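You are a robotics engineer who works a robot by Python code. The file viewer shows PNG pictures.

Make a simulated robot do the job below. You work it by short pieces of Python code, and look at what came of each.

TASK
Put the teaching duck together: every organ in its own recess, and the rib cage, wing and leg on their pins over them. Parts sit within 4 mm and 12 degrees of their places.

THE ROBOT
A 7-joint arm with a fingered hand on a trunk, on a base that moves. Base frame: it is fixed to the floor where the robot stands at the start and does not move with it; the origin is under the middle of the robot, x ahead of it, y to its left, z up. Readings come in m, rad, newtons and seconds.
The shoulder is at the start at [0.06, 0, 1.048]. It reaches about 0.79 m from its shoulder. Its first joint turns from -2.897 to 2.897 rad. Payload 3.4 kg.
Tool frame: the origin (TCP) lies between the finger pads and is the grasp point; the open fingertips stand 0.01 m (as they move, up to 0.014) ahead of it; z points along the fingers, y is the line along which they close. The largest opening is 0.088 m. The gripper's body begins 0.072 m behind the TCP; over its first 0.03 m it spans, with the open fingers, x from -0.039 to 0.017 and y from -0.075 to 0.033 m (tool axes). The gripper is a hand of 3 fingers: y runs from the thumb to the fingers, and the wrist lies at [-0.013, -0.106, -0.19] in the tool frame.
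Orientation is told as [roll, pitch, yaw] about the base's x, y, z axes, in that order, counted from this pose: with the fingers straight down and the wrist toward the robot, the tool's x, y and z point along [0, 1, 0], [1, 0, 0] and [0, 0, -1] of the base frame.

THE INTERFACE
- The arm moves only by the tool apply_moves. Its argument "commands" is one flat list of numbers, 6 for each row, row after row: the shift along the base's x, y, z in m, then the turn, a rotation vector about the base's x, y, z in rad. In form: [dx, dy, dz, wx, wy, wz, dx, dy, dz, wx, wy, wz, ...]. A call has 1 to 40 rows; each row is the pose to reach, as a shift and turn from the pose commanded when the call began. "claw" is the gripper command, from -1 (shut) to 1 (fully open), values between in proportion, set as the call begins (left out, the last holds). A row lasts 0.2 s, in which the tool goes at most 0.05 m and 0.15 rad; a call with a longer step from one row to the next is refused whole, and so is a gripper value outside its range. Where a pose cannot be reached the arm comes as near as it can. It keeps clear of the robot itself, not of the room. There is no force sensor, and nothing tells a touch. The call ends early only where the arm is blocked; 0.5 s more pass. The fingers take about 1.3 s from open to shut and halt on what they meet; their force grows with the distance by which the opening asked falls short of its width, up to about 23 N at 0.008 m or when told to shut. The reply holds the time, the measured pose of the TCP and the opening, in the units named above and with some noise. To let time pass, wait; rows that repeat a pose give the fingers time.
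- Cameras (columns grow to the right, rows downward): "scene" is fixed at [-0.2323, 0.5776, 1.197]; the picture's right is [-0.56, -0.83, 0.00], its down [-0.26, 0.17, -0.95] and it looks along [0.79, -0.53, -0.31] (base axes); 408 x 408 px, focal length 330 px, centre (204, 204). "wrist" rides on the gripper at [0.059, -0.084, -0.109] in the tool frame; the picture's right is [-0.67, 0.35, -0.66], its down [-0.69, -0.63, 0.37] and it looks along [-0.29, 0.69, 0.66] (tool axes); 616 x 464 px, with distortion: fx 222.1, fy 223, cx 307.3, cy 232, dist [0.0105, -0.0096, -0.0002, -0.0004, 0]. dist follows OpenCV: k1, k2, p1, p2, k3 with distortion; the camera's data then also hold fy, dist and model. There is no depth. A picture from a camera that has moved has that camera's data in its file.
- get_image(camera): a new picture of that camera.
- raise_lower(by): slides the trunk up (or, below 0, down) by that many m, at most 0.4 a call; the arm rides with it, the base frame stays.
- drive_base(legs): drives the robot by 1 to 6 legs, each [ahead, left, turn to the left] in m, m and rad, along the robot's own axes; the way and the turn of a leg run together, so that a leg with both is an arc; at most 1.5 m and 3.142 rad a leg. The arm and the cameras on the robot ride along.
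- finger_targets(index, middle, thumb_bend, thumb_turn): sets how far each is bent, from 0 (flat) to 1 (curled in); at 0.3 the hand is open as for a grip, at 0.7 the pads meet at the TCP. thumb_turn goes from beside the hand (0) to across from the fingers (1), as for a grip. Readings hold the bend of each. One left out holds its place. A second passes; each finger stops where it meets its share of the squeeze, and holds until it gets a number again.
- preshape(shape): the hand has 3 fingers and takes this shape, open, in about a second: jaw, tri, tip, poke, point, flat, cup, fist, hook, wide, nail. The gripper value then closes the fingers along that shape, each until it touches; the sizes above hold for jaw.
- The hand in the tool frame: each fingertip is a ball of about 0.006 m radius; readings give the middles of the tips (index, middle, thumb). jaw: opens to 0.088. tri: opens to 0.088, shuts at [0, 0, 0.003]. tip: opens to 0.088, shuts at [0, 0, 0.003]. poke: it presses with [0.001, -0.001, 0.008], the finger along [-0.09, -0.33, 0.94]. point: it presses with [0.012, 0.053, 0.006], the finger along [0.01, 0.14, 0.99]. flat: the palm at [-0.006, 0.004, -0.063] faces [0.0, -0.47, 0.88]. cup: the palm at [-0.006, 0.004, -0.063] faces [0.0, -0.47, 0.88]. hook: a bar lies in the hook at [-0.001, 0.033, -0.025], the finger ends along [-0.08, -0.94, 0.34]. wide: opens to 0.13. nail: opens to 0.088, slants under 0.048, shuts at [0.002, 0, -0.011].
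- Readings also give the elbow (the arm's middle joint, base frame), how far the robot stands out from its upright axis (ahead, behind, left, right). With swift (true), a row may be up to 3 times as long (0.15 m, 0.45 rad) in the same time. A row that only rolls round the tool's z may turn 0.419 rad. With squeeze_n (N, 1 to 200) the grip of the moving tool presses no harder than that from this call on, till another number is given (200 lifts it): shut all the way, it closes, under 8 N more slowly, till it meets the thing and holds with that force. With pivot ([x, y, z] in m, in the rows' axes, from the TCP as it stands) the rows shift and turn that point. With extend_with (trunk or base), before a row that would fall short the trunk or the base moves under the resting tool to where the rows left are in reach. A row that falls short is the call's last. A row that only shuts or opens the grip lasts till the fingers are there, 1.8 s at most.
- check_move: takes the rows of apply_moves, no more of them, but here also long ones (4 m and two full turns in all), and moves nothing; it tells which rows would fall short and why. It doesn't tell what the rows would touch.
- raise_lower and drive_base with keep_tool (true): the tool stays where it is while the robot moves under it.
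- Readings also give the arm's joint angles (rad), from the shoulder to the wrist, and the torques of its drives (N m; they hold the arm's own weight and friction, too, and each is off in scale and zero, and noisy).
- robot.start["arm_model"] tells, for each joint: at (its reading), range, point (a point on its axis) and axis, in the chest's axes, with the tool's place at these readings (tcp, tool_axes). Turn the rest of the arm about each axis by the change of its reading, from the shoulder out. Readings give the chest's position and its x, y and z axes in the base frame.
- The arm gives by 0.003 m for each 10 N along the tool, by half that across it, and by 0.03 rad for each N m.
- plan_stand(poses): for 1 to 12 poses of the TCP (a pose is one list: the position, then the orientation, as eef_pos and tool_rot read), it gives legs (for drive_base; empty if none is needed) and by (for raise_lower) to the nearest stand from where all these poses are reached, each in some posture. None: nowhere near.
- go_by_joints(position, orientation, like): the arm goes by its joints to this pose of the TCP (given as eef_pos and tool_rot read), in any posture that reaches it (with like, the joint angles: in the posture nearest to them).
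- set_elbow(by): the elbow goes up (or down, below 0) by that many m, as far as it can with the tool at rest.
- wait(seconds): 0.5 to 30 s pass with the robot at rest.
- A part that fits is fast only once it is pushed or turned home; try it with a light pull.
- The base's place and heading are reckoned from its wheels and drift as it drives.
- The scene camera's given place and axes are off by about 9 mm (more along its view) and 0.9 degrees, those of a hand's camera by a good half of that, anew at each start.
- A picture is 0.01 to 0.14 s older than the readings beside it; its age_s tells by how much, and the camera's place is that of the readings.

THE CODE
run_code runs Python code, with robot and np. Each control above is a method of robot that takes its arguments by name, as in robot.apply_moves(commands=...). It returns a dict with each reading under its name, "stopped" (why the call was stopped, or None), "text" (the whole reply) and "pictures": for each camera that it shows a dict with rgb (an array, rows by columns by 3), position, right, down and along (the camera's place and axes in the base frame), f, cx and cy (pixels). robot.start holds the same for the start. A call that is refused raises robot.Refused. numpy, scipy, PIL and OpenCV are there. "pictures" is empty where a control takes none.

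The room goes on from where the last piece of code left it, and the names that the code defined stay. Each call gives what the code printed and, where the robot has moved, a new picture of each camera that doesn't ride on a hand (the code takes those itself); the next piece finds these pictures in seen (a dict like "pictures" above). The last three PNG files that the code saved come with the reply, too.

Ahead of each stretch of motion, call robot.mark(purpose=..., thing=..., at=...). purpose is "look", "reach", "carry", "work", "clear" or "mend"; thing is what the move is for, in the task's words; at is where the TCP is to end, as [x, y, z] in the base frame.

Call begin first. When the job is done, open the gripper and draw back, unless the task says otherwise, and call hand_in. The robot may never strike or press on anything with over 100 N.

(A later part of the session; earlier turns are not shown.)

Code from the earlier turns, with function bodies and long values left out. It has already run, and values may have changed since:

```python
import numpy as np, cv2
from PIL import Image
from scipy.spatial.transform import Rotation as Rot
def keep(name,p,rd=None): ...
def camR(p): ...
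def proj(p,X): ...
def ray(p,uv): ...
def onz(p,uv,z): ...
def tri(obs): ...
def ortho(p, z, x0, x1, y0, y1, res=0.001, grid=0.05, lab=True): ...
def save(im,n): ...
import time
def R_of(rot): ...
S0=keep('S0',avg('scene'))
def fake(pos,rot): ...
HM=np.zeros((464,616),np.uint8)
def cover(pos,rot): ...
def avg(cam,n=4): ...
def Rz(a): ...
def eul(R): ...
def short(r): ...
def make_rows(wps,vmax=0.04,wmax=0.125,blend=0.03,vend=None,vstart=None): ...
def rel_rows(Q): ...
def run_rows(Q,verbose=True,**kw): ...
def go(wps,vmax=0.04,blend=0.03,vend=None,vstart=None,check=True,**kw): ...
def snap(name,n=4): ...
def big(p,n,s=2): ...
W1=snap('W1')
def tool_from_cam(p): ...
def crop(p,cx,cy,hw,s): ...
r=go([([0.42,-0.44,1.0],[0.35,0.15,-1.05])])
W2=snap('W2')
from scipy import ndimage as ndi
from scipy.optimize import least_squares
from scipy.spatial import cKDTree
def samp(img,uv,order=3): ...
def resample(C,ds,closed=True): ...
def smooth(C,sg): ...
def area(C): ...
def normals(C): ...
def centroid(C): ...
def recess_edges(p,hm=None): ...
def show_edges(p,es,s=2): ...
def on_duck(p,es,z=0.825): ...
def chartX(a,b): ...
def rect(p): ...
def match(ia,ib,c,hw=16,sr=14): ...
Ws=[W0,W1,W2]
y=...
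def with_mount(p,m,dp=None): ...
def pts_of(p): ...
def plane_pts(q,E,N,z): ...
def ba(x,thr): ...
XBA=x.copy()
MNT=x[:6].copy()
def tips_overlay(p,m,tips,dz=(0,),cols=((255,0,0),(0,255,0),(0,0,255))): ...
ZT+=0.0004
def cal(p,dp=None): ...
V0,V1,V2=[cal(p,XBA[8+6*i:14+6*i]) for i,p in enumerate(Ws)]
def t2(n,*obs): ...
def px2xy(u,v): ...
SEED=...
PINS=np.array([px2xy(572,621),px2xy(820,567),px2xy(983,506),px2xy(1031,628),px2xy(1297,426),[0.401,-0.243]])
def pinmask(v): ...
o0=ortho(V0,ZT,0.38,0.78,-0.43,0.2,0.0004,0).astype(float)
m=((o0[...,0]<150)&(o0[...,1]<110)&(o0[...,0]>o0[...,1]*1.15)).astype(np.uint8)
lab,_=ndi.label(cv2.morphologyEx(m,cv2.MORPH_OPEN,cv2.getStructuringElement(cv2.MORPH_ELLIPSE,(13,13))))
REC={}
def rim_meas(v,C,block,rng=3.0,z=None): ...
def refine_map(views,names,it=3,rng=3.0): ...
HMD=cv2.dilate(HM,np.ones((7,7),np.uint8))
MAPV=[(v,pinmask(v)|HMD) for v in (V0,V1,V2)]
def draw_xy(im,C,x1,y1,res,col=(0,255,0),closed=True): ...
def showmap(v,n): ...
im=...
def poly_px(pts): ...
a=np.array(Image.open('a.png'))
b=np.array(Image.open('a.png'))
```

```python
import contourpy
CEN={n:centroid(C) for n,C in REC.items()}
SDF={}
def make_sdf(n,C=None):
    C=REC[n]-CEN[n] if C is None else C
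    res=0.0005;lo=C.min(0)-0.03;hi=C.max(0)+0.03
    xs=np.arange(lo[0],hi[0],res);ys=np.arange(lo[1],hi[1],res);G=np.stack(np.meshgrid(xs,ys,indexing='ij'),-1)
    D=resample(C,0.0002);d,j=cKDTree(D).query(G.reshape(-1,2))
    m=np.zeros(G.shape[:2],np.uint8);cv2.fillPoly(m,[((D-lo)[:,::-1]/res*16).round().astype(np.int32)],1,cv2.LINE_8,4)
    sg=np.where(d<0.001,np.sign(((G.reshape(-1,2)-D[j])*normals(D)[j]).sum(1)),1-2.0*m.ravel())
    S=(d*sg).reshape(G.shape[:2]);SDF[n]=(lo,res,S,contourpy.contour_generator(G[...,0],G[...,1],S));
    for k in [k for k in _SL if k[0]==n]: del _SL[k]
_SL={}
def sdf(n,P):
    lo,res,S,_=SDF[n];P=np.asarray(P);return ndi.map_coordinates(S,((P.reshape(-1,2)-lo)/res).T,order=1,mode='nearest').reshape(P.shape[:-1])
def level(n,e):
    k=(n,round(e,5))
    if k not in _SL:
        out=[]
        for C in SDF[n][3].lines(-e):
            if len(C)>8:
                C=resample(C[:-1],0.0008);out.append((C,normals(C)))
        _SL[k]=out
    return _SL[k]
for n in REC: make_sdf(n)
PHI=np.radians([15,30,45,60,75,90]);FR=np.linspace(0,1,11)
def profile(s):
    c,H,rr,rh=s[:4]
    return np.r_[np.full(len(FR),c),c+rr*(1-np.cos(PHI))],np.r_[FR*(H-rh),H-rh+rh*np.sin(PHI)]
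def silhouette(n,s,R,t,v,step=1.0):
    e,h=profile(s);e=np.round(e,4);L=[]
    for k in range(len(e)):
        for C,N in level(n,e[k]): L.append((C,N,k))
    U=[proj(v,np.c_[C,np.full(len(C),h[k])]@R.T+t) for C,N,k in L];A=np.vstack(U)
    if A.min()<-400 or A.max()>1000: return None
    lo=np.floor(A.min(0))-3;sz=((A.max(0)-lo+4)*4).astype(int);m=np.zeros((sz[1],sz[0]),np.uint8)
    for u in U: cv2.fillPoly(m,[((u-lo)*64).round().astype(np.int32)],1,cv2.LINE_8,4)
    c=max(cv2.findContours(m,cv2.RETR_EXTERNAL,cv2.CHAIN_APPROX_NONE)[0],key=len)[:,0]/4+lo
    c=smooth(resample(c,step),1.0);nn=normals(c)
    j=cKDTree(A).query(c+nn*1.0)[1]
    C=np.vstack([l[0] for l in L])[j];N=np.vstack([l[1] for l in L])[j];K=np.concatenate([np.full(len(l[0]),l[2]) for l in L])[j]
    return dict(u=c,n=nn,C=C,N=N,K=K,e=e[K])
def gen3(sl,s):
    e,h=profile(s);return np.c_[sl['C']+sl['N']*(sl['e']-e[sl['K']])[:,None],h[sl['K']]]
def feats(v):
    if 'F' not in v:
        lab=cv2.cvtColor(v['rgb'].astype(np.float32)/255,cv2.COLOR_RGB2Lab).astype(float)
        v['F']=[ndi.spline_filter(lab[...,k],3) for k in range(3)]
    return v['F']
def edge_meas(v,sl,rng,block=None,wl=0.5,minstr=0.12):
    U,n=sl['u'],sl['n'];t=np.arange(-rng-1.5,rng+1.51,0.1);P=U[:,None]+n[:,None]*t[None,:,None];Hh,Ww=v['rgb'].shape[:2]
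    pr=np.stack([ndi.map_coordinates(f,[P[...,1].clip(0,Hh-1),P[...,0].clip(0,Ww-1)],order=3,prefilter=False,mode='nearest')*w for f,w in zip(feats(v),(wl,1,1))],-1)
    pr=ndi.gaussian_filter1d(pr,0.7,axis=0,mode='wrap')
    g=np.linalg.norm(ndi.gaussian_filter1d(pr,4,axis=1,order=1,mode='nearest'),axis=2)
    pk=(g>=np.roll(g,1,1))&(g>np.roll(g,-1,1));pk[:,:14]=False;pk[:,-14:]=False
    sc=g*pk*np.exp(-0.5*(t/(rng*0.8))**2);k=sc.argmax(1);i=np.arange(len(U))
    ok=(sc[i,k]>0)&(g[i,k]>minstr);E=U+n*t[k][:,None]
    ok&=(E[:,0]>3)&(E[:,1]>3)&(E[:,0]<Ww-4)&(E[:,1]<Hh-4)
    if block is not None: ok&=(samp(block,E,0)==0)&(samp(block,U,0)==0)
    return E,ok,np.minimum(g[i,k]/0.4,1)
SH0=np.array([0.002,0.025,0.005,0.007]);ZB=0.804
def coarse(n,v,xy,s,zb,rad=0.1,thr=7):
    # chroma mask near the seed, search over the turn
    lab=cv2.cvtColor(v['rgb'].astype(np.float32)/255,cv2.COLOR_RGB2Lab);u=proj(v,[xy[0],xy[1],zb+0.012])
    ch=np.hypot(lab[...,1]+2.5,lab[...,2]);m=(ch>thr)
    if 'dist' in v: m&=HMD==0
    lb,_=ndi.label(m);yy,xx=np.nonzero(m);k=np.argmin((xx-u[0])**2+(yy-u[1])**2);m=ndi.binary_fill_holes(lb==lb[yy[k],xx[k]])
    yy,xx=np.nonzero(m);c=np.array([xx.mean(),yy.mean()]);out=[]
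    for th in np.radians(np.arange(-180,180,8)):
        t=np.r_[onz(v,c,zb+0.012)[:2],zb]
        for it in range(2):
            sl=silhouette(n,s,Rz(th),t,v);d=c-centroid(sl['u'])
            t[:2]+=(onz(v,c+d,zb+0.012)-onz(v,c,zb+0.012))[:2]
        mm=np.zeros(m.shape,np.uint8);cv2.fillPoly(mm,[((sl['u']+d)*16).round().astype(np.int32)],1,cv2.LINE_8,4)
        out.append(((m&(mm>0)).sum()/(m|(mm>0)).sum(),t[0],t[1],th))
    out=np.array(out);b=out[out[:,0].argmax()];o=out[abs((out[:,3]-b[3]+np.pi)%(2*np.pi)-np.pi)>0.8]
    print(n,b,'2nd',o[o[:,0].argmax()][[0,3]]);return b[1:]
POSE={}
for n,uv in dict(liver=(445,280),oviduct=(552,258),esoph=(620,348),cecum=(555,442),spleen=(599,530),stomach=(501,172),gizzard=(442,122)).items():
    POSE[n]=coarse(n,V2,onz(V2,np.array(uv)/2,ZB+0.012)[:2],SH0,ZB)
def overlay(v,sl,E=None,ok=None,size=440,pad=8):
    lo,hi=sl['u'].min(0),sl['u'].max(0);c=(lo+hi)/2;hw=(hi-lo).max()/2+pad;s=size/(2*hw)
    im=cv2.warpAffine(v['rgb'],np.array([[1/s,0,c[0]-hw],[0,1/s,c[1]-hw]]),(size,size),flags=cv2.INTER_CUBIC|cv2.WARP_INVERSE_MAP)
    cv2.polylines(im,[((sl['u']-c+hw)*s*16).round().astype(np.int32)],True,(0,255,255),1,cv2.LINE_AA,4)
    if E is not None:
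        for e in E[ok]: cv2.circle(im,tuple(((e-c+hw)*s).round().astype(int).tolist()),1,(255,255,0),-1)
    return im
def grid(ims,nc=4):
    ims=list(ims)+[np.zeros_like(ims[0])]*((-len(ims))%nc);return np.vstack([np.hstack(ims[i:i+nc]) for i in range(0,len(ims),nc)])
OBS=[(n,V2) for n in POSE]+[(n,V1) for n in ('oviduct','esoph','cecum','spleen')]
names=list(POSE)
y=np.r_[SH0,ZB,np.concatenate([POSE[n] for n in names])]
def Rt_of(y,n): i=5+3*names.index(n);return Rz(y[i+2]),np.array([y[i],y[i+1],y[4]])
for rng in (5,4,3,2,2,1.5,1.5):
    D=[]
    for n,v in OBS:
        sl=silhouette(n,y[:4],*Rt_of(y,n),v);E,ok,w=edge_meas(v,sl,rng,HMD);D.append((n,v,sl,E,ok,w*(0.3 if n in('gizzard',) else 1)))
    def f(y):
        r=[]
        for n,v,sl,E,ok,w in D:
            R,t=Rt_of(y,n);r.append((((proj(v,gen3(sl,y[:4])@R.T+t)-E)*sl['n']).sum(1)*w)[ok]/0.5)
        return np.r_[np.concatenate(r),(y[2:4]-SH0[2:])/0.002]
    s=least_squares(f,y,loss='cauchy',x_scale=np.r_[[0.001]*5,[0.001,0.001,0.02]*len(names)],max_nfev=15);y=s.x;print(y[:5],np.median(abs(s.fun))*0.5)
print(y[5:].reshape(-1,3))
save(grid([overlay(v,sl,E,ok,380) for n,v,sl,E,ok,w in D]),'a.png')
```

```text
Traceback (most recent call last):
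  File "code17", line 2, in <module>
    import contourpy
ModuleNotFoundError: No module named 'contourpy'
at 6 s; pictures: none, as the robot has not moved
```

```python
CEN={n:centroid(C) for n,C in REC.items()}
SDF={};_SL={}
def make_sdf(n,C=None):
    C=REC[n]-CEN[n] if C is None else C
    res=0.0005;lo=C.min(0)-0.03;hi=C.max(0)+0.03
    xs=np.arange(lo[0],hi[0],res);ys=np.arange(lo[1],hi[1],res);G=np.stack(np.meshgrid(xs,ys,indexing='ij'),-1)
    D=resample(C,0.0002);d,j=cKDTree(D).query(G.reshape(-1,2))
    m=np.zeros(G.shape[:2],np.uint8);cv2.fillPoly(m,[((D-lo)[:,::-1]/res*16).round().astype(np.int32)],1,cv2.LINE_8,4)
    sg=np.where(d<0.001,np.sign(((G.reshape(-1,2)-D[j])*normals(D)[j]).sum(1)),1-2.0*m.ravel())
    S=(d*sg).reshape(G.shape[:2]);SDF[n]=(lo,res,S)
    for k in [k for k in _SL if k[0]==n]: del _SL[k]
def sdf(n,P):
    lo,res,S=SDF[n];P=np.asarray(P);return ndi.map_coordinates(S,((P.reshape(-1,2)-lo)/res).T,order=1,mode='nearest').reshape(P.shape[:-1])
def level(n,e):
    k=(n,round(e,5))
    if k not in _SL:
        out=[];lo,res,S=SDF[n]
        for c in cv2.findContours((S<-e).astype(np.uint8),cv2.RETR_EXTERNAL,cv2.CHAIN_APPROX_NONE)[0]:
            if len(c)>10:
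                C=smooth(resample(c[:,0,::-1]*res+lo,0.0008),0.8);N=normals(C)
                C=C-N*np.clip(sdf(n,C)+e,-0.0005,0.0005)[:,None];out.append((C,N))
        _SL[k]=out
    return _SL[k]
for n in REC: make_sdf(n)
PHI=np.radians([15,30,45,60,75,90]);FR=np.linspace(0,1,11)
def profile(s):
    c,H,rr,rh=s[:4]
    return np.r_[np.full(len(FR),c),c+rr*(1-np.cos(PHI))],np.r_[FR*(H-rh),H-rh+rh*np.sin(PHI)]
def silhouette(n,s,R,t,v,step=1.0):
    e,h=profile(s);e=np.round(e,4);L=[]
    for k in range(len(e)):
        for C,N in level(n,e[k]): L.append((C,N,k))
    U=[proj(v,np.c_[C,np.full(len(C),h[k])]@R.T+t) for C,N,k in L];A=np.vstack(U)
    if A.min()<-400 or A.max()>1000: return None
    lo=np.floor(A.min(0))-3;sz=((A.max(0)-lo+4)*4).astype(int);m=np.zeros((sz[1],sz[0]),np.uint8)
    for u in U: cv2.fillPoly(m,[((u-lo)*64).round().astype(np.int32)],1,cv2.LINE_8,4)
    c=max(cv2.findContours(m,cv2.RETR_EXTERNAL,cv2.CHAIN_APPROX_NONE)[0],key=len)[:,0]/4+lo
    c=smooth(resample(c,step),1.0);nn=normals(c)
    j=cKDTree(A).query(c+nn*1.0)[1]
    C=np.vstack([l[0] for l in L])[j];N=np.vstack([l[1] for l in L])[j];K=np.concatenate([np.full(len(l[0]),l[2]) for l in L])[j]
    return dict(u=c,n=nn,C=C,N=N,K=K,e=e[K])
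def gen3(sl,s):
    e,h=profile(s);return np.c_[sl['C']+sl['N']*(sl['e']-e[sl['K']])[:,None],h[sl['K']]]
def feats(v):
    if 'F' not in v:
        lab=cv2.cvtColor(v['rgb'].astype(np.float32)/255,cv2.COLOR_RGB2Lab).astype(float)
        v['F']=[ndi.spline_filter(lab[...,k],3) for k in range(3)]
    return v['F']
def edge_meas(v,sl,rng,block=None,wl=0.5,minstr=0.12):
    U,n=sl['u'],sl['n'];t=np.arange(-rng-1.5,rng+1.51,0.1);P=U[:,None]+n[:,None]*t[None,:,None];Hh,Ww=v['rgb'].shape[:2]
    pr=np.stack([ndi.map_coordinates(f,[P[...,1].clip(0,Hh-1),P[...,0].clip(0,Ww-1)],order=3,prefilter=False,mode='nearest')*w for f,w in zip(feats(v),(wl,1,1))],-1)
    pr=ndi.gaussian_filter1d(pr,0.7,axis=0,mode='wrap')
    g=np.linalg.norm(ndi.gaussian_filter1d(pr,4,axis=1,order=1,mode='nearest'),axis=2)
    pk=(g>=np.roll(g,1,1))&(g>np.roll(g,-1,1));pk[:,:14]=False;pk[:,-14:]=False
    sc=g*pk*np.exp(-0.5*(t/(rng*0.8))**2);k=sc.argmax(1);i=np.arange(len(U))
    ok=(sc[i,k]>0)&(g[i,k]>minstr);E=U+n*t[k][:,None]
    ok&=(E[:,0]>3)&(E[:,1]>3)&(E[:,0]<Ww-4)&(E[:,1]<Hh-4)
    if block is not None: ok&=(samp(block,E,0)==0)&(samp(block,U,0)==0)
    return E,ok,np.minimum(g[i,k]/0.4,1)
SH0=np.array([0.002,0.025,0.005,0.007]);ZB=0.804
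def coarse(n,v,xy,s,zb,rad=0.1,thr=7):
    lab=cv2.cvtColor(v['rgb'].astype(np.float32)/255,cv2.COLOR_RGB2Lab);u=proj(v,[xy[0],xy[1],zb+0.012])
    ch=np.hypot(lab[...,1]+(2.5 if 'dist' in v else 0),lab[...,2]-(0 if 'dist' in v else 2));m=(ch>thr)
    if 'dist' in v: m&=HMD==0
    lb,_=ndi.label(m);yy,xx=np.nonzero(m);k=np.argmin((xx-u[0])**2+(yy-u[1])**2);m=ndi.binary_fill_holes(lb==lb[yy[k],xx[k]])
    yy,xx=np.nonzero(m);c=np.array([xx.mean(),yy.mean()]);out=[]
    for th in np.radians(np.arange(-180,180,8)):
        t=np.r_[onz(v,c,zb+0.012)[:2],zb]
        for it in range(2):
            sl=silhouette(n,s,Rz(th),t,v);d=c-centroid(sl['u'])
            t[:2]+=(onz(v,c+d,zb+0.012)-onz(v,c,zb+0.012))[:2]
        mm=np.zeros(m.shape,np.uint8);cv2.fillPoly(mm,[((sl['u']+d)*16).round().astype(np.int32)],1,cv2.LINE_8,4)
        out.append(((m&(mm>0)).sum()/(m|(mm>0)).sum(),t[0],t[1],th))
    out=np.array(out);b=out[out[:,0].argmax()];o=out[abs((out[:,3]-b[3]+np.pi)%(2*np.pi)-np.pi)>0.8]
    print(n,b,'2nd',o[o[:,0].argmax()][[0,3]]);return b[1:]
POSE={}
for n,uv in dict(liver=(445,280),oviduct=(552,258),esoph=(620,348),cecum=(555,442),spleen=(599,530),stomach=(501,172),gizzard=(442,122)).items():
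    POSE[n]=coarse(n,V2,onz(V2,np.array(uv)/2,ZB+0.012)[:2],SH0,ZB)
def overlay(v,sl,E=None,ok=None,size=440,pad=8):
    lo,hi=sl['u'].min(0),sl['u'].max(0);c=(lo+hi)/2;hw=(hi-lo).max()/2+pad;s=size/(2*hw)
    im=cv2.warpAffine(v['rgb'],np.array([[1/s,0,c[0]-hw],[0,1/s,c[1]-hw]]),(size,size),flags=cv2.INTER_CUBIC|cv2.WARP_INVERSE_MAP)
    cv2.polylines(im,[((sl['u']-c+hw)*s*16).round().astype(np.int32)],True,(0,255,255),1,cv2.LINE_AA,4)
    if E is not None:
        for e in E[ok]: cv2.circle(im,tuple(((e-c+hw)*s).round().astype(int).tolist()),1,(255,255,0),-1)
    return im
def grid(ims,nc=4):
    ims=list(ims)+[np.zeros_like(ims[0])]*((-len(ims))%nc);return np.vstack([np.hstack(ims[i:i+nc]) for i in range(0,len(ims),nc)])
def joint_fit(OBS,SH,zb,rngs=(5,4,3,2,2,1.5,1.5),fixshape=False):
  names=list(dict.fromkeys(n for n,v in OBS))
  y=np.r_[SH,zb,np.concatenate([POSE[n] for n in names])]
  def Rt_of(y,n): i=5+3*names.index(n);return Rz(y[i+2]),np.array([y[i],y[i+1],y[4]])
  for rng in rngs:
    D=[]
    for n,v in OBS:
        sl=silhouette(n,y[:4],*Rt_of(y,n),v);E,ok,w=edge_meas(v,sl,rng,v.get('hm',HMD) if 'dist' in v else None);D.append((n,v,sl,E,ok,w))
    def f(y):
        r=[]
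        for n,v,sl,E,ok,w in D:
            R,t=Rt_of(y,n);r.append((((proj(v,gen3(sl,y[:4])@R.T+t)-E)*sl['n']).sum(1)*w)[ok]/0.5)
        r=np.concatenate(r);r=np.sign(r)*np.sqrt(np.log1p(r*r))
        return np.r_[r,(y[:5]-np.r_[SH,zb])/(1e-6 if fixshape else np.array([0.01,0.01,0.002,0.002,0.01]))]
    s=least_squares(f,y,x_scale=np.r_[[0.001]*5,[0.001,0.001,0.02]*len(names)],max_nfev=15);y=s.x
  print(y[:5],np.median(abs(s.fun))*0.5)
  for i,n in enumerate(names): POSE[n]=y[5+3*i:8+3*i].copy();print(n,POSE[n])
  return y[:5],D
OBS=[(n,V2) for n in POSE]+[(n,V1) for n in ('oviduct','esoph','cecum','spleen')]
y,D=joint_fit(OBS,SH0,ZB)
save(grid([overlay(v,sl,E,ok,380) for n,v,sl,E,ok,w in D]),'a.png')
```

```text
liver [ 0.9205  0.7415 -0.5225 -0.7679] 2nd [0.6399 2.3038]
oviduct [ 0.7485  0.7496 -0.6552  2.1642] 2nd [ 0.7439 -0.9076]
esoph [ 0.9114  0.6163 -0.6697  1.3265] 2nd [ 0.559  -2.0246]
cecum [ 0.9237  0.5372 -0.5333  1.6057] 2nd [ 0.6199 -1.4661]
spleen [ 0.9494  0.4553 -0.5232 -2.5831] 2nd [0.9441 1.7453]
stomach [ 0.9061  0.897  -0.667   0.9076] 2nd [ 0.8956 -2.3038]
gizzard [ 0.7251  0.992  -0.6389 -0.4887] 2nd [0.7131 2.5831]
[0.0016 0.0261 0.0072 0.0082 0.8001] 0.1340613661053182
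liver [ 0.7451 -0.5239 -0.7941]
oviduct [ 0.7518 -0.6585  2.4093]
esoph [ 0.6179 -0.6728  1.2947]
cecum [ 0.5385 -0.5349  1.6371]
spleen [ 0.4561 -0.5236 -2.6219]
stomach [ 0.902  -0.6692  0.8209]
gizzard [ 0.9918 -0.6333 -1.6652]
at 6 s; pictures: a.png
```

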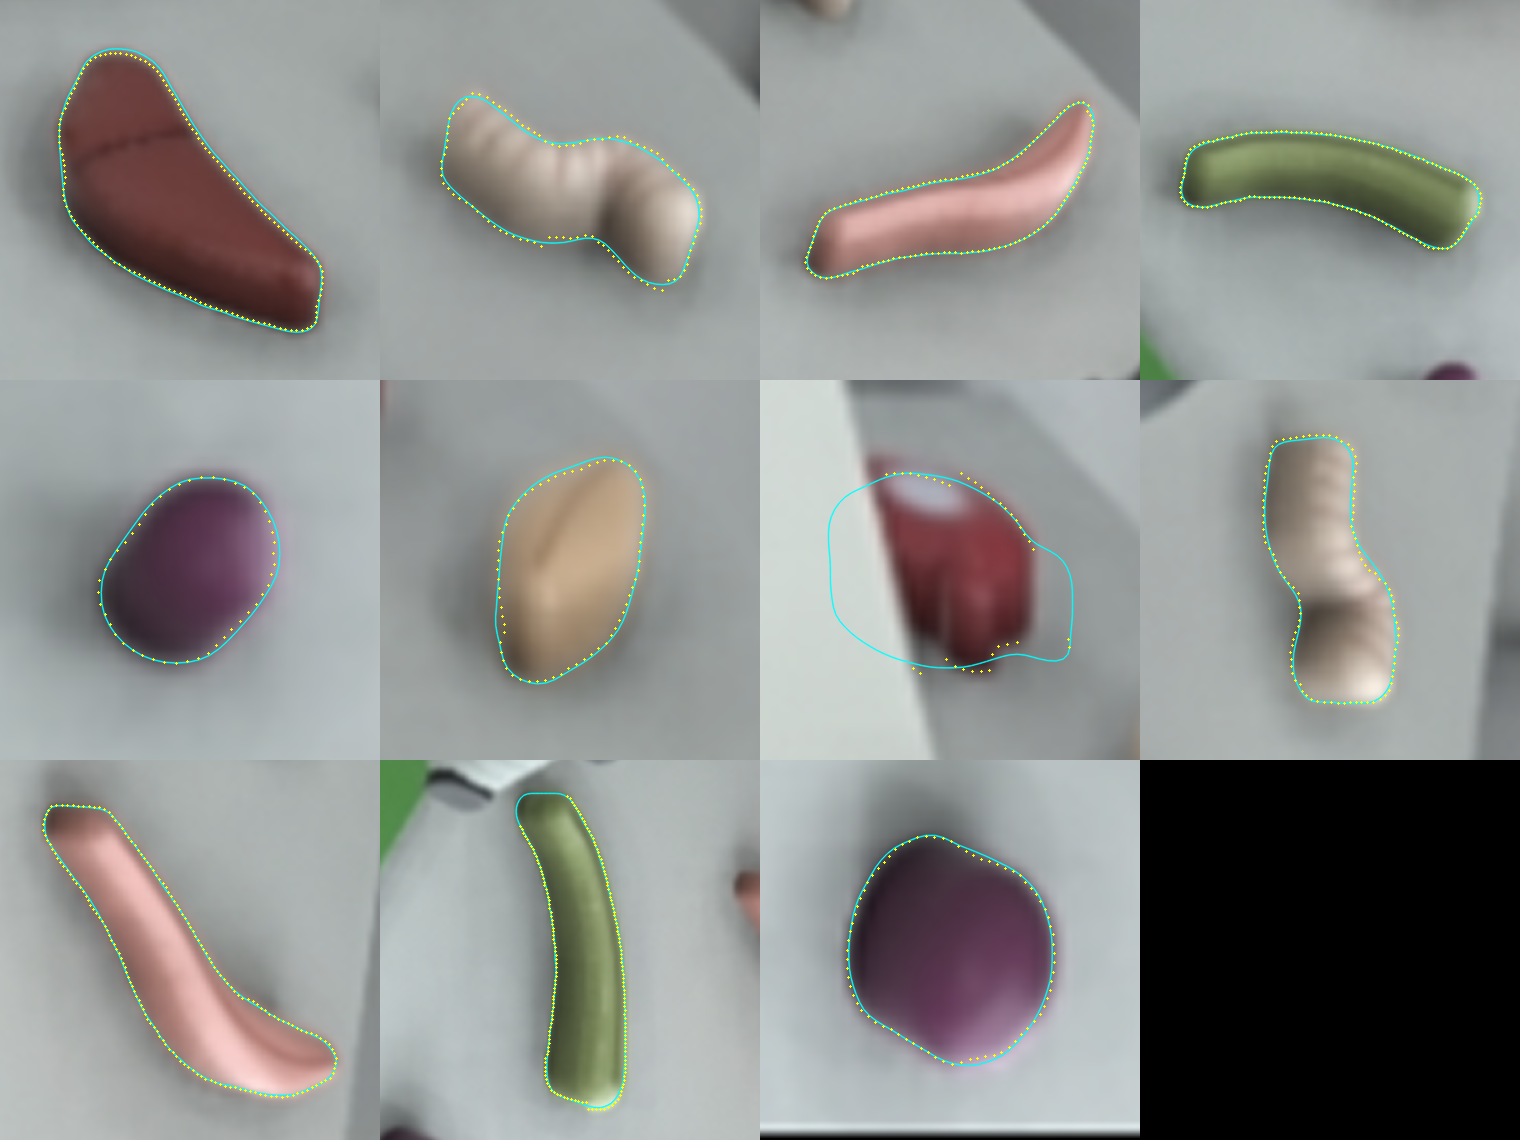

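```python
SH=y[:4].copy();ZB=y[4]
POSE['gizzard']=np.array([0.985,-0.62,-2.6])
def depth_prof(v,n):
    C=REC[n];N=normals(C);dr=C-v['position'][:2];cs=(N*dr).sum(1)/np.linalg.norm(dr,axis=1);i=cs>0.85
    ds=np.arange(-0.003,0.0161,0.001);L=v['rgb'].astype(float).mean(2)
    return np.array([samp(L,proj(v,np.c_[C[i],np.full(i.sum(),ZT-d)])).mean() for d in ds]).round(0)
print(np.arange(-3,17.))
for v,n in [(V1,'liver'),(V1,'gizzard'),(V1,'stomach'),(V1,'intestine'),(V2,'intestine'),(V2,'egg'),(V1,'gall'),(V0,'liver')]: print(n,depth_prof(v,n))
# scene camera
def adj(p,d):
    q={k:v for k,v in p.items() if k not in('L','F')};q['position']=p['position']+d[:3];C=Rot.from_rotvec(d[3:6]).as_matrix()@camR(p);q['right'],q['down'],q['along']=C.T;return q
def sp(u,v,which): return np.array([u/7+30,v/7+150]) if which=='a' else np.array([u/8+200,v/8+150])
def c3(n): return np.r_[POSE[n][:2],ZB+0.013]
pairs=[(np.r_[CEN['spleen'],ZT],sp(488,465,'b')),(np.r_[CEN['gall'],ZT],sp(553,510,'b')),(np.r_[CEN['stomach'],ZT],sp(392,499,'b')),(np.r_[CEN['intestine'],ZT],sp(742,433,'b')),(np.r_[CEN['egg'],ZT],sp(720,375,'b')),(np.r_[CEN['brain'],ZT],sp(1112,391,'a')),(np.r_[CEN['tongue'],ZT],sp(1018,447,'a')),(c3('spleen'),sp(1206,394,'b')),(c3('stomach'),sp(708,184,'b')),(np.array([0.5309,-0.0289,0.871]),sp(280,432,'b')),(np.array([0.610,-0.3183,0.868]),sp(665,281,'b')),(np.array([0.809,-0.4071,0.815]),sp(520,275,'b')),(onz(V0,np.array([187+440,41+100])/4-0.4,0.815),sp(787,482,'a')),(onz(V1,np.array([771,97])/2-0.25,1.075),np.array([583,381])/3)]
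s=least_squares(lambda d:np.r_[np.concatenate([proj(adj(S0,d),X)-(u-0.43) for X,u in pairs[:-1]])/0.5,d[:3]/0.008,d[3:]/0.012],np.zeros(6),loss='soft_l1')
DS=s.x;print(DS,s.fun[:-6].round(1));VS=adj(S0,DS)
for n,uv in dict(intestine=(228,530),lung=(372,590),tongue=(246,785),heart=(695,1010),kidney=(1075,825),ovary=(1000,668),gall=(890,620),pancreas=(735,545),cloaca=(1152,297),brain=(835,365)).items():
    POSE[n]=coarse(n,VS,onz(VS,sp(*uv,'a'),ZB+0.012)[:2],SH,ZB,thr=9)
for n,uv in dict(ovary=(82,72),gall=(148,54),pancreas=(230,33),cloaca=(545,235),brain=(447,124)).items():
    POSE[n]=coarse(n,V0,onz(V0,np.array(uv)/2,ZB+0.012)[:2],SH,ZB)
```

```text
[-3. -2. -1.  0.  1.  2.  3.  4.  5.  6.  7.  8.  9. 10. 11. 12. 13. 14. 15. 16.]
liver [186. 183. 170. 143. 112.  94.  88.  87.  87.  85.  80.  72.  65.  64.  66.  68.  70.  73.  76.  80.]
gizzard [183. 180. 169. 149. 125. 104.  91.  86.  84.  83.  79.  74.  69.  65.  64.  65.  68.  70.  71.  72.]
stomach [154. 155. 149. 130. 107.  89.  81.  80.  80.  78.  73.  65.  56.  51.  50.  52.  53.  55.  57.  59.]
intestine [182. 175. 163. 147. 129. 112.  99.  91.  87.  84.  81.  77.  73.  71.  69.  69.  70.  72.  74.  76.]
intestine [169. 170. 166. 145. 113.  96.  92.  92.  91.  91.  89.  79.  65.  59.  60.  62.  64.  65.  67.  69.]
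egg [171. 168. 158. 140. 117.  97.  86.  81.  80.  79.  76.  70.  64.  60.  59.  60.  63.  65.  67.  68.]
gall [185. 182. 170. 145. 115.  90.  78.  76.  76.  75.  72.  65.  59.  55.  55.  57.  59.  60.  62.  63.]
liver [176. 171. 162. 149. 133. 117. 104.  94.  87.  82.  79.  75.  71.  68.  66.  65.  66.  67.  69.  70.]
[ 0.0016  0.0078 -0.0049  0.016  -0.006   0.0049] [-0.3  0.4 -0.8 -0.2 -0.6  0.8  0.5  0.3  0.9  0.4 -0.1  0.4 -0.6 -0.1  0.6 -0.3  0.3 -0.2  1.1 -0.3 -0.7 -0.1 -4.  -0.2  1.3 -0.9]
intestine [ 0.9161  0.8254  0.4301 -2.4435] 2nd [0.9029 0.6283]
lung [0.9164 0.7188 0.3951 1.0472] 2nd [ 0.8265 -2.1642]
tongue [ 0.9219  0.5656  0.4743 -2.0246] 2nd [0.7212 1.0472]
heart [0.9228 0.3428 0.3982 2.5831] 2nd [ 0.7588 -0.4887]
kidney [0.8415 0.3723 0.2498 0.3491] 2nd [ 0.8295 -2.8623]
ovary [ 0.0189  0.4513 -0.0009  1.4661] 2nd [ 0.0187 -0.3491]
gall [ 0.0127  0.45   -0.0012  3.002 ] 2nd [0.0126 0.0698]
pancreas [ 0.8178  0.6718  0.2513 -1.6057] 2nd [0.7802 1.4661]
cloaca [ 0.8974  0.8918 -0.1027  2.4435] 2nd [ 0.8537 -0.7679]
brain [0.6786 0.8855 0.1035 1.0472] 2nd [ 0.6667 -2.0246]
ovary [0.9499 0.4898 0.2163 1.4661] 2nd [ 0.9398 -1.6057]
gall [0.9672 0.5562 0.2297 1.4661] 2nd [ 0.8858 -1.7453]
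pancreas [ 0.9731  0.6658  0.2549 -1.6057] 2nd [0.7799 1.4661]
cloaca [ 0.9614  0.8813 -0.092   2.3038] 2nd [ 0.9    -0.6283]
brain [ 0.8203  0.8733  0.1109 -3.002 ] 2nd [0.814  0.2094]
at 6 s; pictures: none, as the robot has not moved
```

```python
ZF=ZT-0.008
POSE['trachea']=np.array([0.865,0.01,0.45]);POSE['egg']=np.array([0.80,0.10,1.9])
POSE['brain'][2]=-3.0
OBS=[(n,V0) for n in ('ovary','gall','pancreas','cloaca','brain','trachea','egg')]+[(n,V1) for n in ('cloaca','brain','trachea','egg')]+[(n,VS) for n in ('intestine','lung','tongue','heart','kidney','pancreas','cloaca','trachea')]
y,D=joint_fit(OBS,SH,ZB,rngs=(7,6,5,4,3,2,2,1.5),fixshape=True)
save(grid([overlay(v,sl,E,ok,300) for n,v,sl,E,ok,w in D],5),'a.png')
e1=onz(V0,(0,160.5),0.8);e2=onz(V0,(374,378),0.8);e3=onz(V2,(221,87),0.8);print('edge',e1,e2,np.arctan2(*(e2-e1)[[0,1]]))
print('front left corner',onz(VS,(108.5,344.5),0.8),'back left',onz(VS,(7.5,227.5),0.8),'back right',onz(V2,(220,40),0.8),'right edge',onz(V2,(368,184),0.8))
print('right leg foot',onz(V0,(239.5,350),0),onz(V0,(239.5,357),0),'col',onz(adj(S0,DS),(396,319),0.893),onz(VS,(376,316),0.893),'chest',onz(VS,(267.5,268),0.89))
print('chart BR',onz(V2,(220.5,98),0.802),'BL',onz(V1,(274,150),0.802))
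def grasp_cands(n):
    out=[];ts=np.arange(0.055,-0.03,-0.00025);lim=0.006-SH[0]
    L=np.ptp(REC[n],axis=0).max()
    for al in np.radians(np.arange(0,360,4)):
        a=np.array([np.cos(al),np.sin(al)]);b=np.array([-a[1],a[0]])
        for s in np.arange(-0.024,0.0281,0.002):
            res=[]
            for sg,ds in((1,0.005),(1,-0.009),(-1,0)):
                P=(s+ds)*b+sg*ts[:,None]*a;d=sdf(n,P);k=np.argmax(d<lim)
                if k==0: break
                g=np.array([sdf(n,P[k]+e)-sdf(n,P[k]-e) for e in np.eye(2)*0.001]);g/=np.linalg.norm(g)
                res.append((P[k],sg*ts[k],np.arctan2(g@b,sg*g@a)))
            if len(res)<3: continue
            (Pi,ai,ni),(Pm,am,nm),(Pt,at,nt)=res;w=(ai+am)/2-at-0.012
            if w>0.072 or abs(ai-am)>0.003 or abs(nt)>0.26 or abs(ni+nm)/2>0.24 or max(abs(ni),abs(nm))>0.72: continue
            cost=(abs(ai-am)/0.0015)**2+(nt/0.14)**2+((ni+nm)/2/0.14)**2+((s-0.001)/0.012)**2+(max(abs(ni),abs(nm))/0.45)**2
            c=s*b+a*((ai+am)/2+at)/2
            out.append(dict(al=al,s=s,c=c,w=w,cost=cost,balls=np.array([Pi,Pm,Pt]),a=a,dif=ai-am,ns=(ni,nm,nt)))
    return out
def clearances(n,g,rel=0.002):
    B=np.vstack([g['balls'],g['balls']+np.outer([1,1,-1],g['a'])*rel])+CEN[n];o={}
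    for m in REC:
        if m!=n:
            d=sdf(m,B-CEN[m]).min()+SH[0]-0.0062
            if d<0.006: o[m]=d
    o['pin']=np.linalg.norm(B[:,None]-PINS[None],axis=2).min()-0.006-0.0075
    return o
t=time.time();GC={n:grasp_cands(n) for n in REC};print(time.time()-t)
for n in REC:
    best={}
    for g in GC[n]:
        g['cl']=clearances(n,g)
        if g['cl']['pin']<0.001: continue
        k=tuple(sorted(m for m,d in g['cl'].items() if d<0.001))
        if k not in best or g['cost']<best[k]['cost']: best[k]=g
    print(n,len(GC[n]),[(k,round(g['cost'],1),int(np.degrees(g['al'])),int(g['w']*1000)) for k,g in sorted(best.items(),key=lambda kv:len(kv[0]))][:6])
```

```text
[0.0016 0.0261 0.0072 0.0082 0.8001] 0.22104750641326987
ovary [0.4896 0.2163 1.7057]
gall [0.5555 0.2292 1.4282]
pancreas [ 0.6653  0.2542 -1.6125]
cloaca [ 0.8803 -0.0918  2.4053]
brain [ 0.8735  0.1114 -2.9258]
trachea [0.8666 0.0094 0.3643]
egg [0.7975 0.1075 1.4806]
intestine [ 0.8244  0.4311 -2.5457]
lung [0.7166 0.3961 0.9925]
tongue [ 0.564   0.4746 -2.0198]
heart [0.343  0.3986 2.5432]
kidney [0.372  0.2489 0.3067]
edge [0.2983 0.0462 0.8   ] [ 0.418  -0.8021  0.8   ] 3.001425905626202
front left corner [0.2353 0.4753 0.8   ] back left [0.9377 0.5737 0.8   ] back right [ 1.1231 -0.6932  0.8   ] right edge [ 0.5493 -0.7959  0.8   ]
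right leg foot [ 0.4715 -0.7394  0.    ] [ 0.4454 -0.7589  0.    ] col [-0.0544  0.1553  0.893 ] [-0.0351  0.1715  0.893 ] chest [0.1552 0.1964 0.89  ]
chart BR [ 0.8778 -0.5843  0.802 ] BL [ 0.8253 -0.1691  0.802 ]
44.97772574424744
tongue 234 [((), np.float64(0.6), 192, 14)]
brain 99 [((), np.float64(0.6), 188, 27)]
trachea 311 [((), np.float64(0.1), 96, 11), (('esoph',), np.float64(0.6), 276, 11)]
esoph 262 [((), np.float64(1.0), 288, 18), (('trachea',), np.float64(1.0), 288, 18)]
lung 218 [((), np.float64(0.2), 180, 36)]
ovary 244 [((), np.float64(0.8), 8, 36), (('oviduct',), np.float64(2.2), 59, 45)]
kidney 153 [((), np.float64(1.7), 188, 14)]
oviduct 119 [((), np.float64(1.1), 216, 13)]
egg 249 [((), np.float64(0.5), 8, 42)]
cloaca 152 [((), np.float64(1.4), 344, 57)]
stomach 150 [((), np.float64(0.4), 356, 27), (('liver',), np.float64(0.1), 172, 28)]
spleen 229 [((), np.float64(1.5), 172, 17)]
heart 85 [((), np.float64(1.0), 132, 36), (('liver',), np.float64(3.5), 232, 65)]
liver 140 [((), np.float64(1.9), 144, 43), (('heart',), np.float64(5.6), 128, 42), (('gall',), np.float64(0.3), 320, 44), (('gall', 'heart'), np.float64(7.5), 308, 41)]
gall 87 [((), np.float64(2.2), 64, 35), (('liver',), np.float64(1.2), 132, 19)]
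gizzard 294 [((), np.float64(0.3), 119, 46)]
intestine 196 [((), np.float64(0.1), 4, 45), (('pancreas',), np.float64(0.1), 188, 45), (('cecum',), np.float64(0.5), 192, 45)]
pancreas 229 [((), np.float64(1.6), 16, 20), (('intestine',), np.float64(4.4), 20, 25)]
cecum 301 [((), np.float64(0.2), 48, 14), (('intestine',), np.float64(1.2), 40, 15)]
at 6 s; pictures: a.png
```

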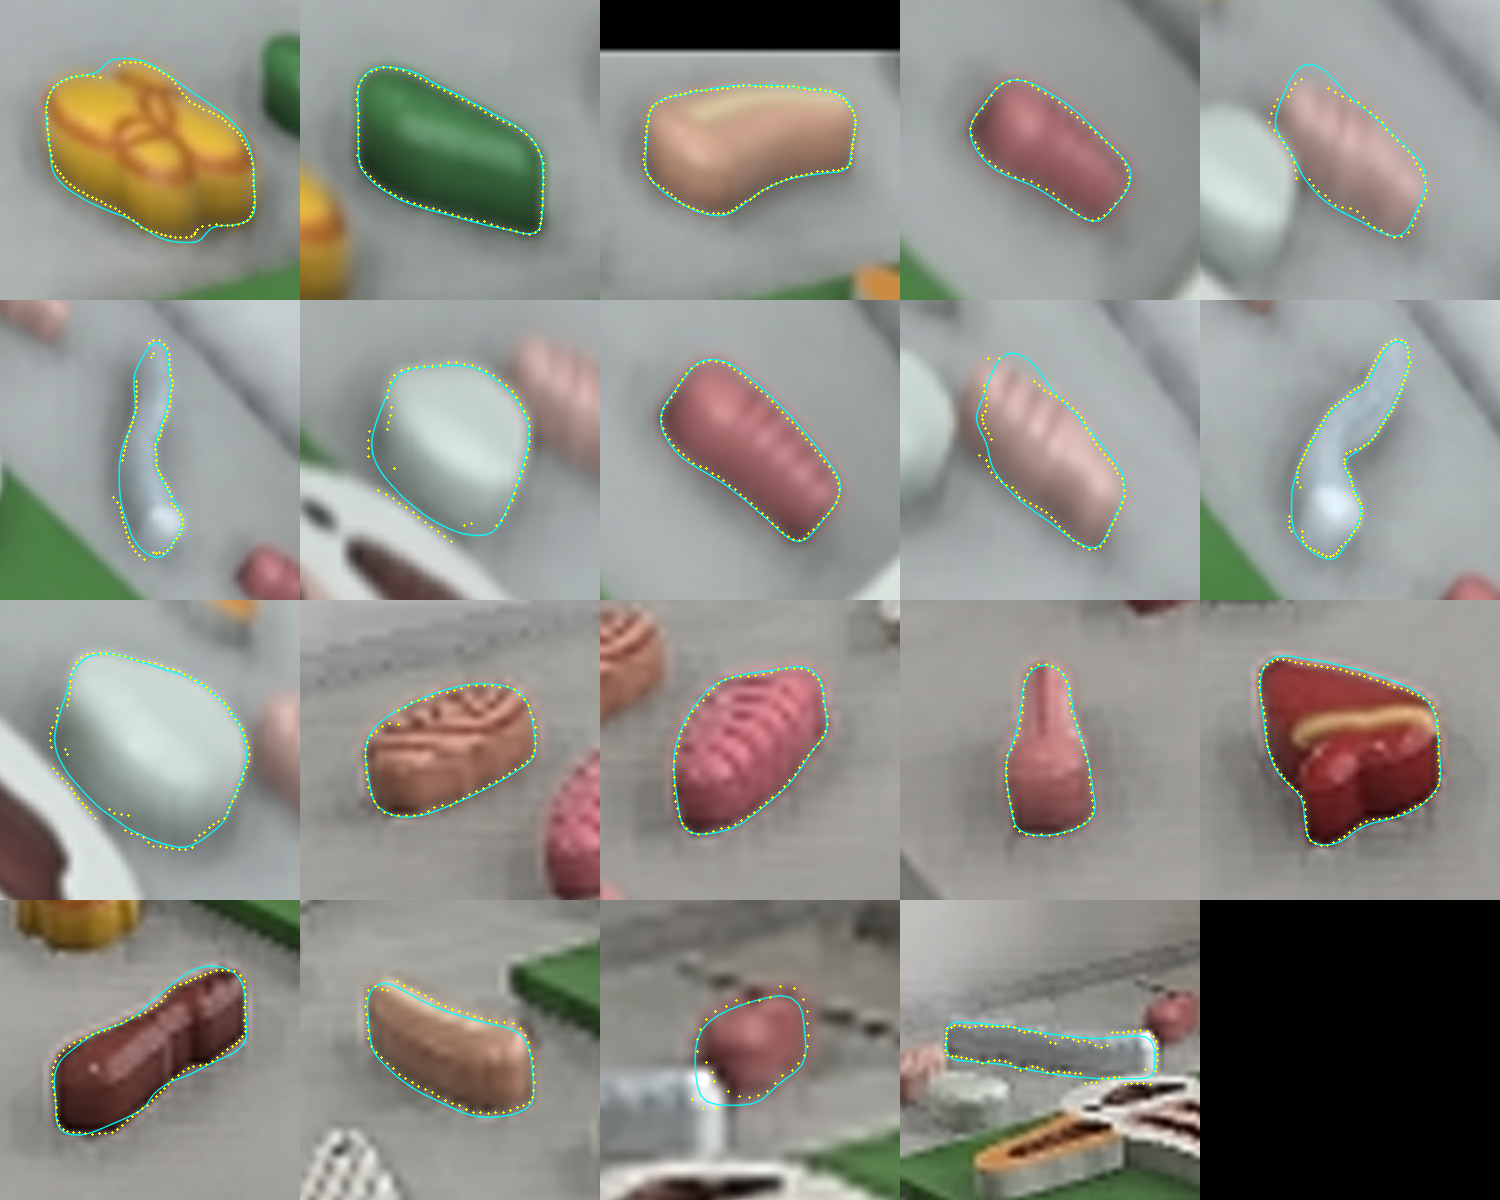

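```python
AM=robot.start['arm_model'];QA=np.array(AM['at']);QP=np.array(AM['point']);QX=np.array(AM['axis']);QX/=np.linalg.norm(QX,axis=1,keepdims=True);QR=np.array(AM['range'])
def fk(q):
    R=np.eye(3);t=np.zeros(3);P=[];A=[]
    for i in range(7):
        P.append(R@QP[i]+t);A.append(R@QX[i]);Ri=Rot.from_rotvec(QX[i]*(q[i]-QA[i])).as_matrix()
        t=t+R@(QP[i]-Ri@QP[i]);R=R@Ri
    return R@np.array(AM['tcp'])+t,R@np.array(AM['tool_axes']).T,np.array(P),np.array(A)
def ik(p,Rt,q0,n=60):
    q=np.array(q0,float)
    for it in range(n):
        x,R,P,A=fk(q);e=np.r_[p-x,0.3*Rot.from_matrix(Rt@R.T).as_rotvec()]
        if np.linalg.norm(e)<3e-4: break
        J=np.vstack([np.cross(A,x-P).T,0.3*A.T]);dq=J.T@np.linalg.solve(J@J.T+2e-4*np.eye(6),e)
        q=np.clip(q+dq*min(1,0.4/abs(dq).max()),QR[:,0]+0.05,QR[:,1]-0.05)
    return q,np.linalg.norm(e)
q=np.array(r['joint angles']);print(fk(q)[0]+r['chest position'],r['eef_pos'])
q0=np.array([0,0.5,0,1.6,0,0.5,0]);
for psi in np.radians([-180,-150,-120,-90,-60,-30,0,30,60,90,120,150,180]):
    ok=[]
    for rr in np.arange(0.16,0.74,0.02):
        good=True
        for z in (0.819,0.90):
            p=np.array([0.061+rr,0,z-1.112]);Rt=R_of([0,0,psi]);q00=q0.copy();q00[6]=-psi
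            qq,e=ik(p,Rt,np.clip(q00,QR[:,0],QR[:,1]),40);good&=e<1e-3
        if good: ok.append((rr,qq))
    print(int(round(np.degrees(psi))),[round(o[0],2) for o in ok][:1],[round(o[0],2) for o in ok][-1:],len(ok),ok[len(ok)//2][1].round(2) if ok else None)
```

```text
[ 0.4213 -0.4399  0.9993] [0.4194, -0.4398, 1.0018]
-180 [] [] 0 None
-150 [np.float64(0.2)] [np.float64(0.46)] 14 [-0.24  0.69 -0.11  1.7  -0.16  1.36  2.83]
-120 [np.float64(0.2)] [np.float64(0.5)] 16 [-0.45  0.66 -0.25  1.78 -0.33  1.2   2.51]
-90 [np.float64(0.24)] [np.float64(0.56)] 17 [-0.58  0.64 -0.37  1.84 -0.51  0.94  2.18]
-60 [np.float64(0.3)] [np.float64(0.62)] 17 [-0.64  0.68 -0.51  1.82 -0.58  0.59  1.77]
-30 [np.float64(0.34)] [np.float64(0.66)] 17 [-0.56  0.69 -0.55  1.83 -0.38  0.21  1.09]
0 [np.float64(0.36)] [np.float64(0.66)] 16 [ 0.06  0.64  0.04  1.78  0.01  0.08 -0.05]
30 [np.float64(0.34)] [np.float64(0.64)] 16 [ 0.57  0.73  0.52  1.75  0.39  0.27 -1.13]
60 [np.float64(0.28)] [np.float64(0.6)] 17 [ 0.65  0.69  0.5   1.8   0.56  0.62 -1.78]
90 [np.float64(0.22)] [np.float64(0.54)] 17 [ 0.57  0.66  0.37  1.82  0.5   0.95 -2.17]
120 [np.float64(0.18)] [np.float64(0.48)] 16 [ 0.43  0.66  0.27  1.78  0.34  1.18 -2.48]
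150 [np.float64(0.16)] [np.float64(0.46)] 16 [ 0.2   0.66  0.13  1.75  0.19  1.33 -2.8 ]
180 [np.float64(0.32)] [np.float64(0.38)] 4 [ 0.24  0.83  0.36  1.49 -0.2   1.51 -2.95]
at 6 s; pictures: none, as the robot has not moved
```

```python
PH=0.140;EU=np.array([np.cos(PH),np.sin(PH)]);EV=np.array([-np.sin(PH),np.cos(PH)]);O=np.array([0.3048,0])
def uv2xy(u,v): return O+u*EU+v*EV
def xy2uv(p): return np.array([(p[:2]-O)@EU,(p[:2]-O)@EV])
def wrap(a): return (a+np.pi)%(2*np.pi)-np.pi
def R2(a): return np.array([[np.cos(a),-np.sin(a)],[np.sin(a),np.cos(a)]])
def reach(sh,p,yaw):
    w=p+R2(yaw)@np.array([-0.106,-0.013])-sh;d=np.linalg.norm(w);az=np.arctan2(*(p-sh)[::-1]);return d,wrap(yaw-az),az
def options(n,sh,placed=None,dmax=0.545,sh2=None):
    out=[];sh2=sh if sh2 is None else sh2
    for g in GC[n]:
        cl=min(d for m,d in g['cl'].items() if placed is None or m in placed or m=='pin')
        if cl<0.0008 or g['cost']>4.5: continue
        th=POSE[n][2]
        d1,p1,a1=reach(sh,POSE[n][:2]+R2(th)@g['c'],g['al']+th);d2,p2,a2=reach(sh2,CEN[n]+g['c'],g['al'])
        if max(d1,d2)>dmax or min(d1,d2)<0.265 or max(abs(p1),abs(p2))>2.45: continue
        y1=a1+p1;y2=a2+p2
        c=g['cost']+4*max(0,(0.004-cl)/0.003)**2+0.35*(p1**2+p2**2)+0.3*abs(y2-y1)+(g['w']/0.06)**4
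        out.append((c,g,y1,y2,d1,d2,cl))
    return sorted(out,key=lambda o:o[0])
for n in REC: print(n,xy2uv(POSE[n]).round(3),round(POSE[n][2],2),xy2uv(CEN[n]).round(3))
RIGHT=['spleen','cecum','esoph','oviduct','liver','stomach','gizzard'];LEFT=[n for n in REC if n not in RIGHT]
for grp,vs,us in((RIGHT,(-0.48,-0.44,-0.40),(-0.18,-0.14,-0.10,-0.06,-0.02)),(LEFT,(-0.05,0,0.05,0.1,0.15),(-0.18,-0.14,-0.10,-0.06))):
  for u in us:
    for v in vs:
        sh=uv2xy(u+0.061,v);o={n:options(n,sh,[m for m in REC if grp is LEFT or m in RIGHT]) for n in grp}
        print(u,v,'miss',[n for n in grp if not o[n]],'cost',round(sum(x[0][0] for x in o.values() if x),1))
```

```text
tongue [0.323 0.434] -2.02 [0.364 0.067]
brain [0.579 0.031] -2.93 [ 0.395 -0.013]
trachea [ 0.558 -0.069] 0.36 [0.277 0.004]
esoph [ 0.216 -0.71 ] 1.29 [ 0.287 -0.028]
lung [0.463 0.335] 0.99 [ 0.257 -0.117]
ovary [0.213 0.188] 1.71 [ 0.252 -0.2  ]
kidney [0.101 0.237] 0.31 [ 0.26  -0.285]
oviduct [ 0.351 -0.714] 2.41 [ 0.218 -0.264]
egg [0.503 0.038] 1.48 [ 0.214 -0.347]
cloaca [ 0.557 -0.171] 2.41 [ 0.201 -0.4  ]
stomach [ 0.498 -0.746] 0.82 [ 0.207 -0.109]
spleen [ 0.077 -0.54 ] -2.62 [ 0.208 -0.17 ]
heart [0.093 0.389] 2.54 [ 0.169 -0.039]
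liver [ 0.363 -0.58 ] -0.79 [ 0.137 -0.112]
gall [0.28  0.192] 1.43 [ 0.158 -0.148]
gizzard [ 0.587 -0.709] -2.6 [ 0.165 -0.204]
intestine [0.575 0.354] -2.55 [ 0.159 -0.282]
pancreas [0.392 0.201] -1.61 [ 0.105 -0.234]
cecum [ 0.157 -0.562] 1.64 [ 0.136 -0.331]
-0.18 -0.48 miss ['cecum', 'esoph', 'stomach', 'gizzard'] cost 14.4
-0.18 -0.44 miss ['cecum', 'stomach', 'gizzard'] cost 21.7
-0.18 -0.4 miss ['spleen', 'cecum', 'stomach', 'gizzard'] cost 13.5
-0.14 -0.48 miss ['spleen', 'cecum', 'stomach', 'gizzard'] cost 13.7
-0.14 -0.44 miss ['spleen', 'cecum', 'stomach', 'gizzard'] cost 13.4
-0.14 -0.4 miss ['spleen', 'cecum', 'stomach', 'gizzard'] cost 12.5
-0.1 -0.48 miss ['spleen', 'cecum', 'stomach', 'gizzard'] cost 13.0
-0.1 -0.44 miss ['spleen', 'cecum', 'stomach', 'gizzard'] cost 13.1
-0.1 -0.4 miss ['spleen', 'cecum', 'stomach', 'gizzard'] cost 11.2
-0.06 -0.48 miss ['spleen', 'cecum'] cost 18.6
-0.06 -0.44 miss ['spleen', 'cecum', 'stomach'] cost 14.4
-0.06 -0.4 miss ['spleen', 'cecum', 'stomach', 'gizzard'] cost 11.3
-0.02 -0.48 miss ['spleen', 'cecum'] cost 19.1
-0.02 -0.44 miss ['spleen', 'cecum'] cost 19.5
-0.02 -0.4 miss ['spleen', 'cecum', 'gizzard'] cost 19.2
-0.18 -0.05 miss ['tongue', 'brain', 'trachea', 'lung', 'cloaca', 'heart', 'intestine'] cost 17.2
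-0.18 0 miss ['tongue', 'brain', 'trachea', 'lung', 'kidney', 'cloaca', 'heart', 'intestine'] cost 14.4
-0.18 0.05 miss ['brain', 'trachea', 'lung', 'kidney', 'cloaca', 'intestine'] cost 24.7
-0.18 0.1 miss ['brain', 'trachea', 'kidney', 'cloaca', 'intestine'] cost 26.7
-0.18 0.15 miss ['brain', 'trachea', 'kidney', 'cloaca', 'intestine'] cost 26.8
-0.14 -0.05 miss ['tongue', 'brain', 'trachea', 'lung', 'cloaca', 'heart', 'intestine'] cost 16.5
-0.14 0 miss ['brain', 'trachea', 'lung', 'kidney', 'cloaca', 'heart', 'intestine'] cost 18.7
-0.14 0.05 miss ['brain', 'trachea', 'kidney', 'cloaca', 'intestine'] cost 28.4
-0.14 0.1 miss ['brain', 'trachea', 'kidney', 'cloaca', 'intestine'] cost 25.4
-0.14 0.15 miss ['brain', 'trachea', 'kidney', 'cloaca', 'intestine'] cost 25.8
-0.1 -0.05 miss ['tongue', 'brain', 'lung', 'heart', 'gall', 'intestine'] cost 24.4
-0.1 0 miss ['lung', 'heart', 'intestine'] cost 39.0
-0.1 0.05 miss ['cloaca', 'intestine'] cost 45.4
-0.1 0.1 miss ['kidney', 'cloaca', 'intestine'] cost 35.5
-0.1 0.15 miss ['brain', 'kidney', 'cloaca'] cost 37.7
-0.06 -0.05 miss ['tongue', 'lung', 'heart', 'gall', 'intestine'] cost 33.2
-0.06 0 miss ['lung', 'heart', 'intestine'] cost 40.8
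-0.06 0.05 miss ['lung'] cost 58.3
-0.06 0.1 miss ['cloaca'] cost 54.3
-0.06 0.15 miss ['kidney', 'cloaca'] cost 48.3
at 6 s; pictures: none, as the robot has not moved
```

```python
for u in (-0.22,-0.19):
    for v in (-0.15,-0.2,-0.25,-0.3,-0.35):
        sh=uv2xy(u+0.061,v);o={n:options(n,sh,RIGHT,dmax=0.555) for n in RIGHT[:5]}
        print(u,v,{n:(round(x[0][0],1),round(x[0][2],2),round(x[0][3],2),round(x[0][4],2),round(x[0][5],2)) for n,x in o.items() if x}.__repr__().replace('np.float64',''))
```

```text
-0.22 -0.15 {'spleen': ((3.7), (-0.67), (1.95), (0.36), (0.42)), 'cecum': ((1.9), (-0.6), (-2.23), (0.42), (0.38))}
-0.22 -0.2 {'spleen': ((3.5), (-0.67), (1.95), (0.31), (0.41)), 'cecum': ((2.0), (-0.6), (-2.23), (0.38), (0.37)), 'esoph': ((4.3), (-0.1), (-1.4), (0.55), (0.53))}
-0.22 -0.25 {'spleen': ((3.4), (-0.67), (1.95), (0.27), (0.4)), 'cecum': ((2.2), (-0.6), (-2.23), (0.34), (0.36)), 'esoph': ((2.8), (0.04), (-1.26), (0.53), (0.53)), 'liver': ((1.9), (-1.42), (-0.63), (0.55), (0.29))}
-0.22 -0.3 {'spleen': ((4.8), (0.24), (2.86), (0.29), (0.48)), 'cecum': ((2.5), (-0.6), (-2.23), (0.31), (0.37)), 'esoph': ((3.0), (0.25), (-1.05), (0.52), (0.53)), 'liver': ((2.0), (-1.49), (-0.7), (0.55), (0.34))}
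-0.22 -0.35 {'spleen': ((11.6), (1.85), (-1.82), (0.39), (0.49)), 'cecum': ((2.8), (-0.6), (-2.23), (0.28), (0.37)), 'esoph': ((4.1), (0.32), (-0.98), (0.49), (0.55)), 'oviduct': ((7.7), (-1.43), (2.44), (0.55), (0.46)), 'liver': ((2.2), (-1.49), (-0.7), (0.54), (0.38))}
-0.19 -0.15 {'spleen': ((3.7), (-0.67), (1.95), (0.34), (0.39)), 'cecum': ((1.8), (-0.6), (-2.23), (0.41), (0.35))}
-0.19 -0.2 {'spleen': ((3.5), (-0.67), (1.95), (0.3), (0.38)), 'cecum': ((2.0), (-0.6), (-2.23), (0.36), (0.34)), 'esoph': ((3.5), (-0.03), (-1.33), (0.55), (0.49))}
-0.19 -0.25 {'spleen': ((4.1), (-0.39), (2.23), (0.27), (0.4)), 'cecum': ((2.2), (-0.6), (-2.23), (0.32), (0.33)), 'esoph': ((2.9), (0.04), (-1.26), (0.51), (0.51)), 'liver': ((1.8), (-1.49), (-0.7), (0.54), (0.29))}
-0.19 -0.3 {'spleen': ((4.8), (0.24), (2.86), (0.28), (0.45)), 'cecum': ((2.5), (-0.6), (-2.23), (0.29), (0.34)), 'esoph': ((3.0), (0.04), (-1.26), (0.47), (0.55)), 'oviduct': ((7.8), (-1.43), (2.44), (0.55), (0.43)), 'liver': ((2.0), (-1.49), (-0.7), (0.52), (0.32))}
-0.19 -0.35 {'esoph': ((3.1), (0.25), (-1.05), (0.46), (0.55)), 'oviduct': ((5.5), (-1.57), (2.3), (0.54), (0.42)), 'liver': ((2.2), (-1.49), (-0.7), (0.51), (0.37))}
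at 6 s; pictures: none, as the robot has not moved
```

```python
def claw_for(w): return float(np.clip(-1+2*w/0.088,-1,1))
yaw=-0.92
tp=np.r_[POSE['spleen'][:2]+R2(yaw)@np.array([0,0.002]),0.862]
robot.mark(purpose='reach',thing='spleen',at=[float(tp[0]),float(tp[1]),0.818])
r=go([(tp,[0,0,yaw])],claw=claw_for(0.036))
print(r['text'])
W=snap('spleen_pre');big(W,'a.png');V=cal(W)
print(W['T'][0],eul(W['T'][1]))
old=POSE['spleen'].copy()
y,D=joint_fit([('spleen',V)],SH,ZB,rngs=(4,3,2,2),fixshape=True);print(old)
save(np.hstack([overlay(V,D[0][2],D[0][3],D[0][4],600),crop(W,290,275,60,5)]),'b.png')
```

```text
7 rows t=8.2 pos=[0.4573, -0.5199, 0.8617] rot=[0.002, 0.001, -0.918] w=0.0369 stopped=None q=[0.564, 1.299, -0.991, 0.841, 1.264, 0.763, -0.487] err [-0.3717  2.5231 -0.3   ]
time: 8.2
eef_pos: [0.4573, -0.5199, 0.8617]
tool_rot: [0.002, 0.001, -0.918]
width: 0.0369
shape: jaw
bend: [0.54, 0.54, 0.52, 1.0]
fingertips: [[0.0055, 0.0243, 0.0027], [-0.0092, 0.024, 0.0035], [-0.0006, -0.0249, 0.0017]]
joint angles: [0.564, 1.299, -0.991, 0.841, 1.264, 0.763, -0.487]
joint torques: [0.78, -15.1, -4.2, -3.8, 0.09, -0.3, 0.03]
elbow: [0.2602, -0.1591, 1.1009]
joints allow a turn about the tool's z of: [0.698, -0.524]
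trunk travel left (down, up): [-0.521, 0.069]
robot x, y, heading: [-0.0012, -0.0015, 0.001]
stands out: [0.495, 0.245, 0.237, 0.574]
chest position: [0.0009, -0.0003, 1.0471]
chest axes: [[1.0, 0.0, 0.0001], [0.0, 1.0, 0.0003], [-0.0001, -0.0003, 1.0]]
[ 0.4579 -0.5201  0.8624] [ 0.0018  0.0037 -0.92  ]
[0.0016 0.0261 0.0072 0.0082 0.8001] 0.02974422679562387
spleen [ 0.4535 -0.5263 -3.6432]
[ 0.4561 -0.5236 -2.6219]
at 8 s; pictures: scene, a.png, b.png
```

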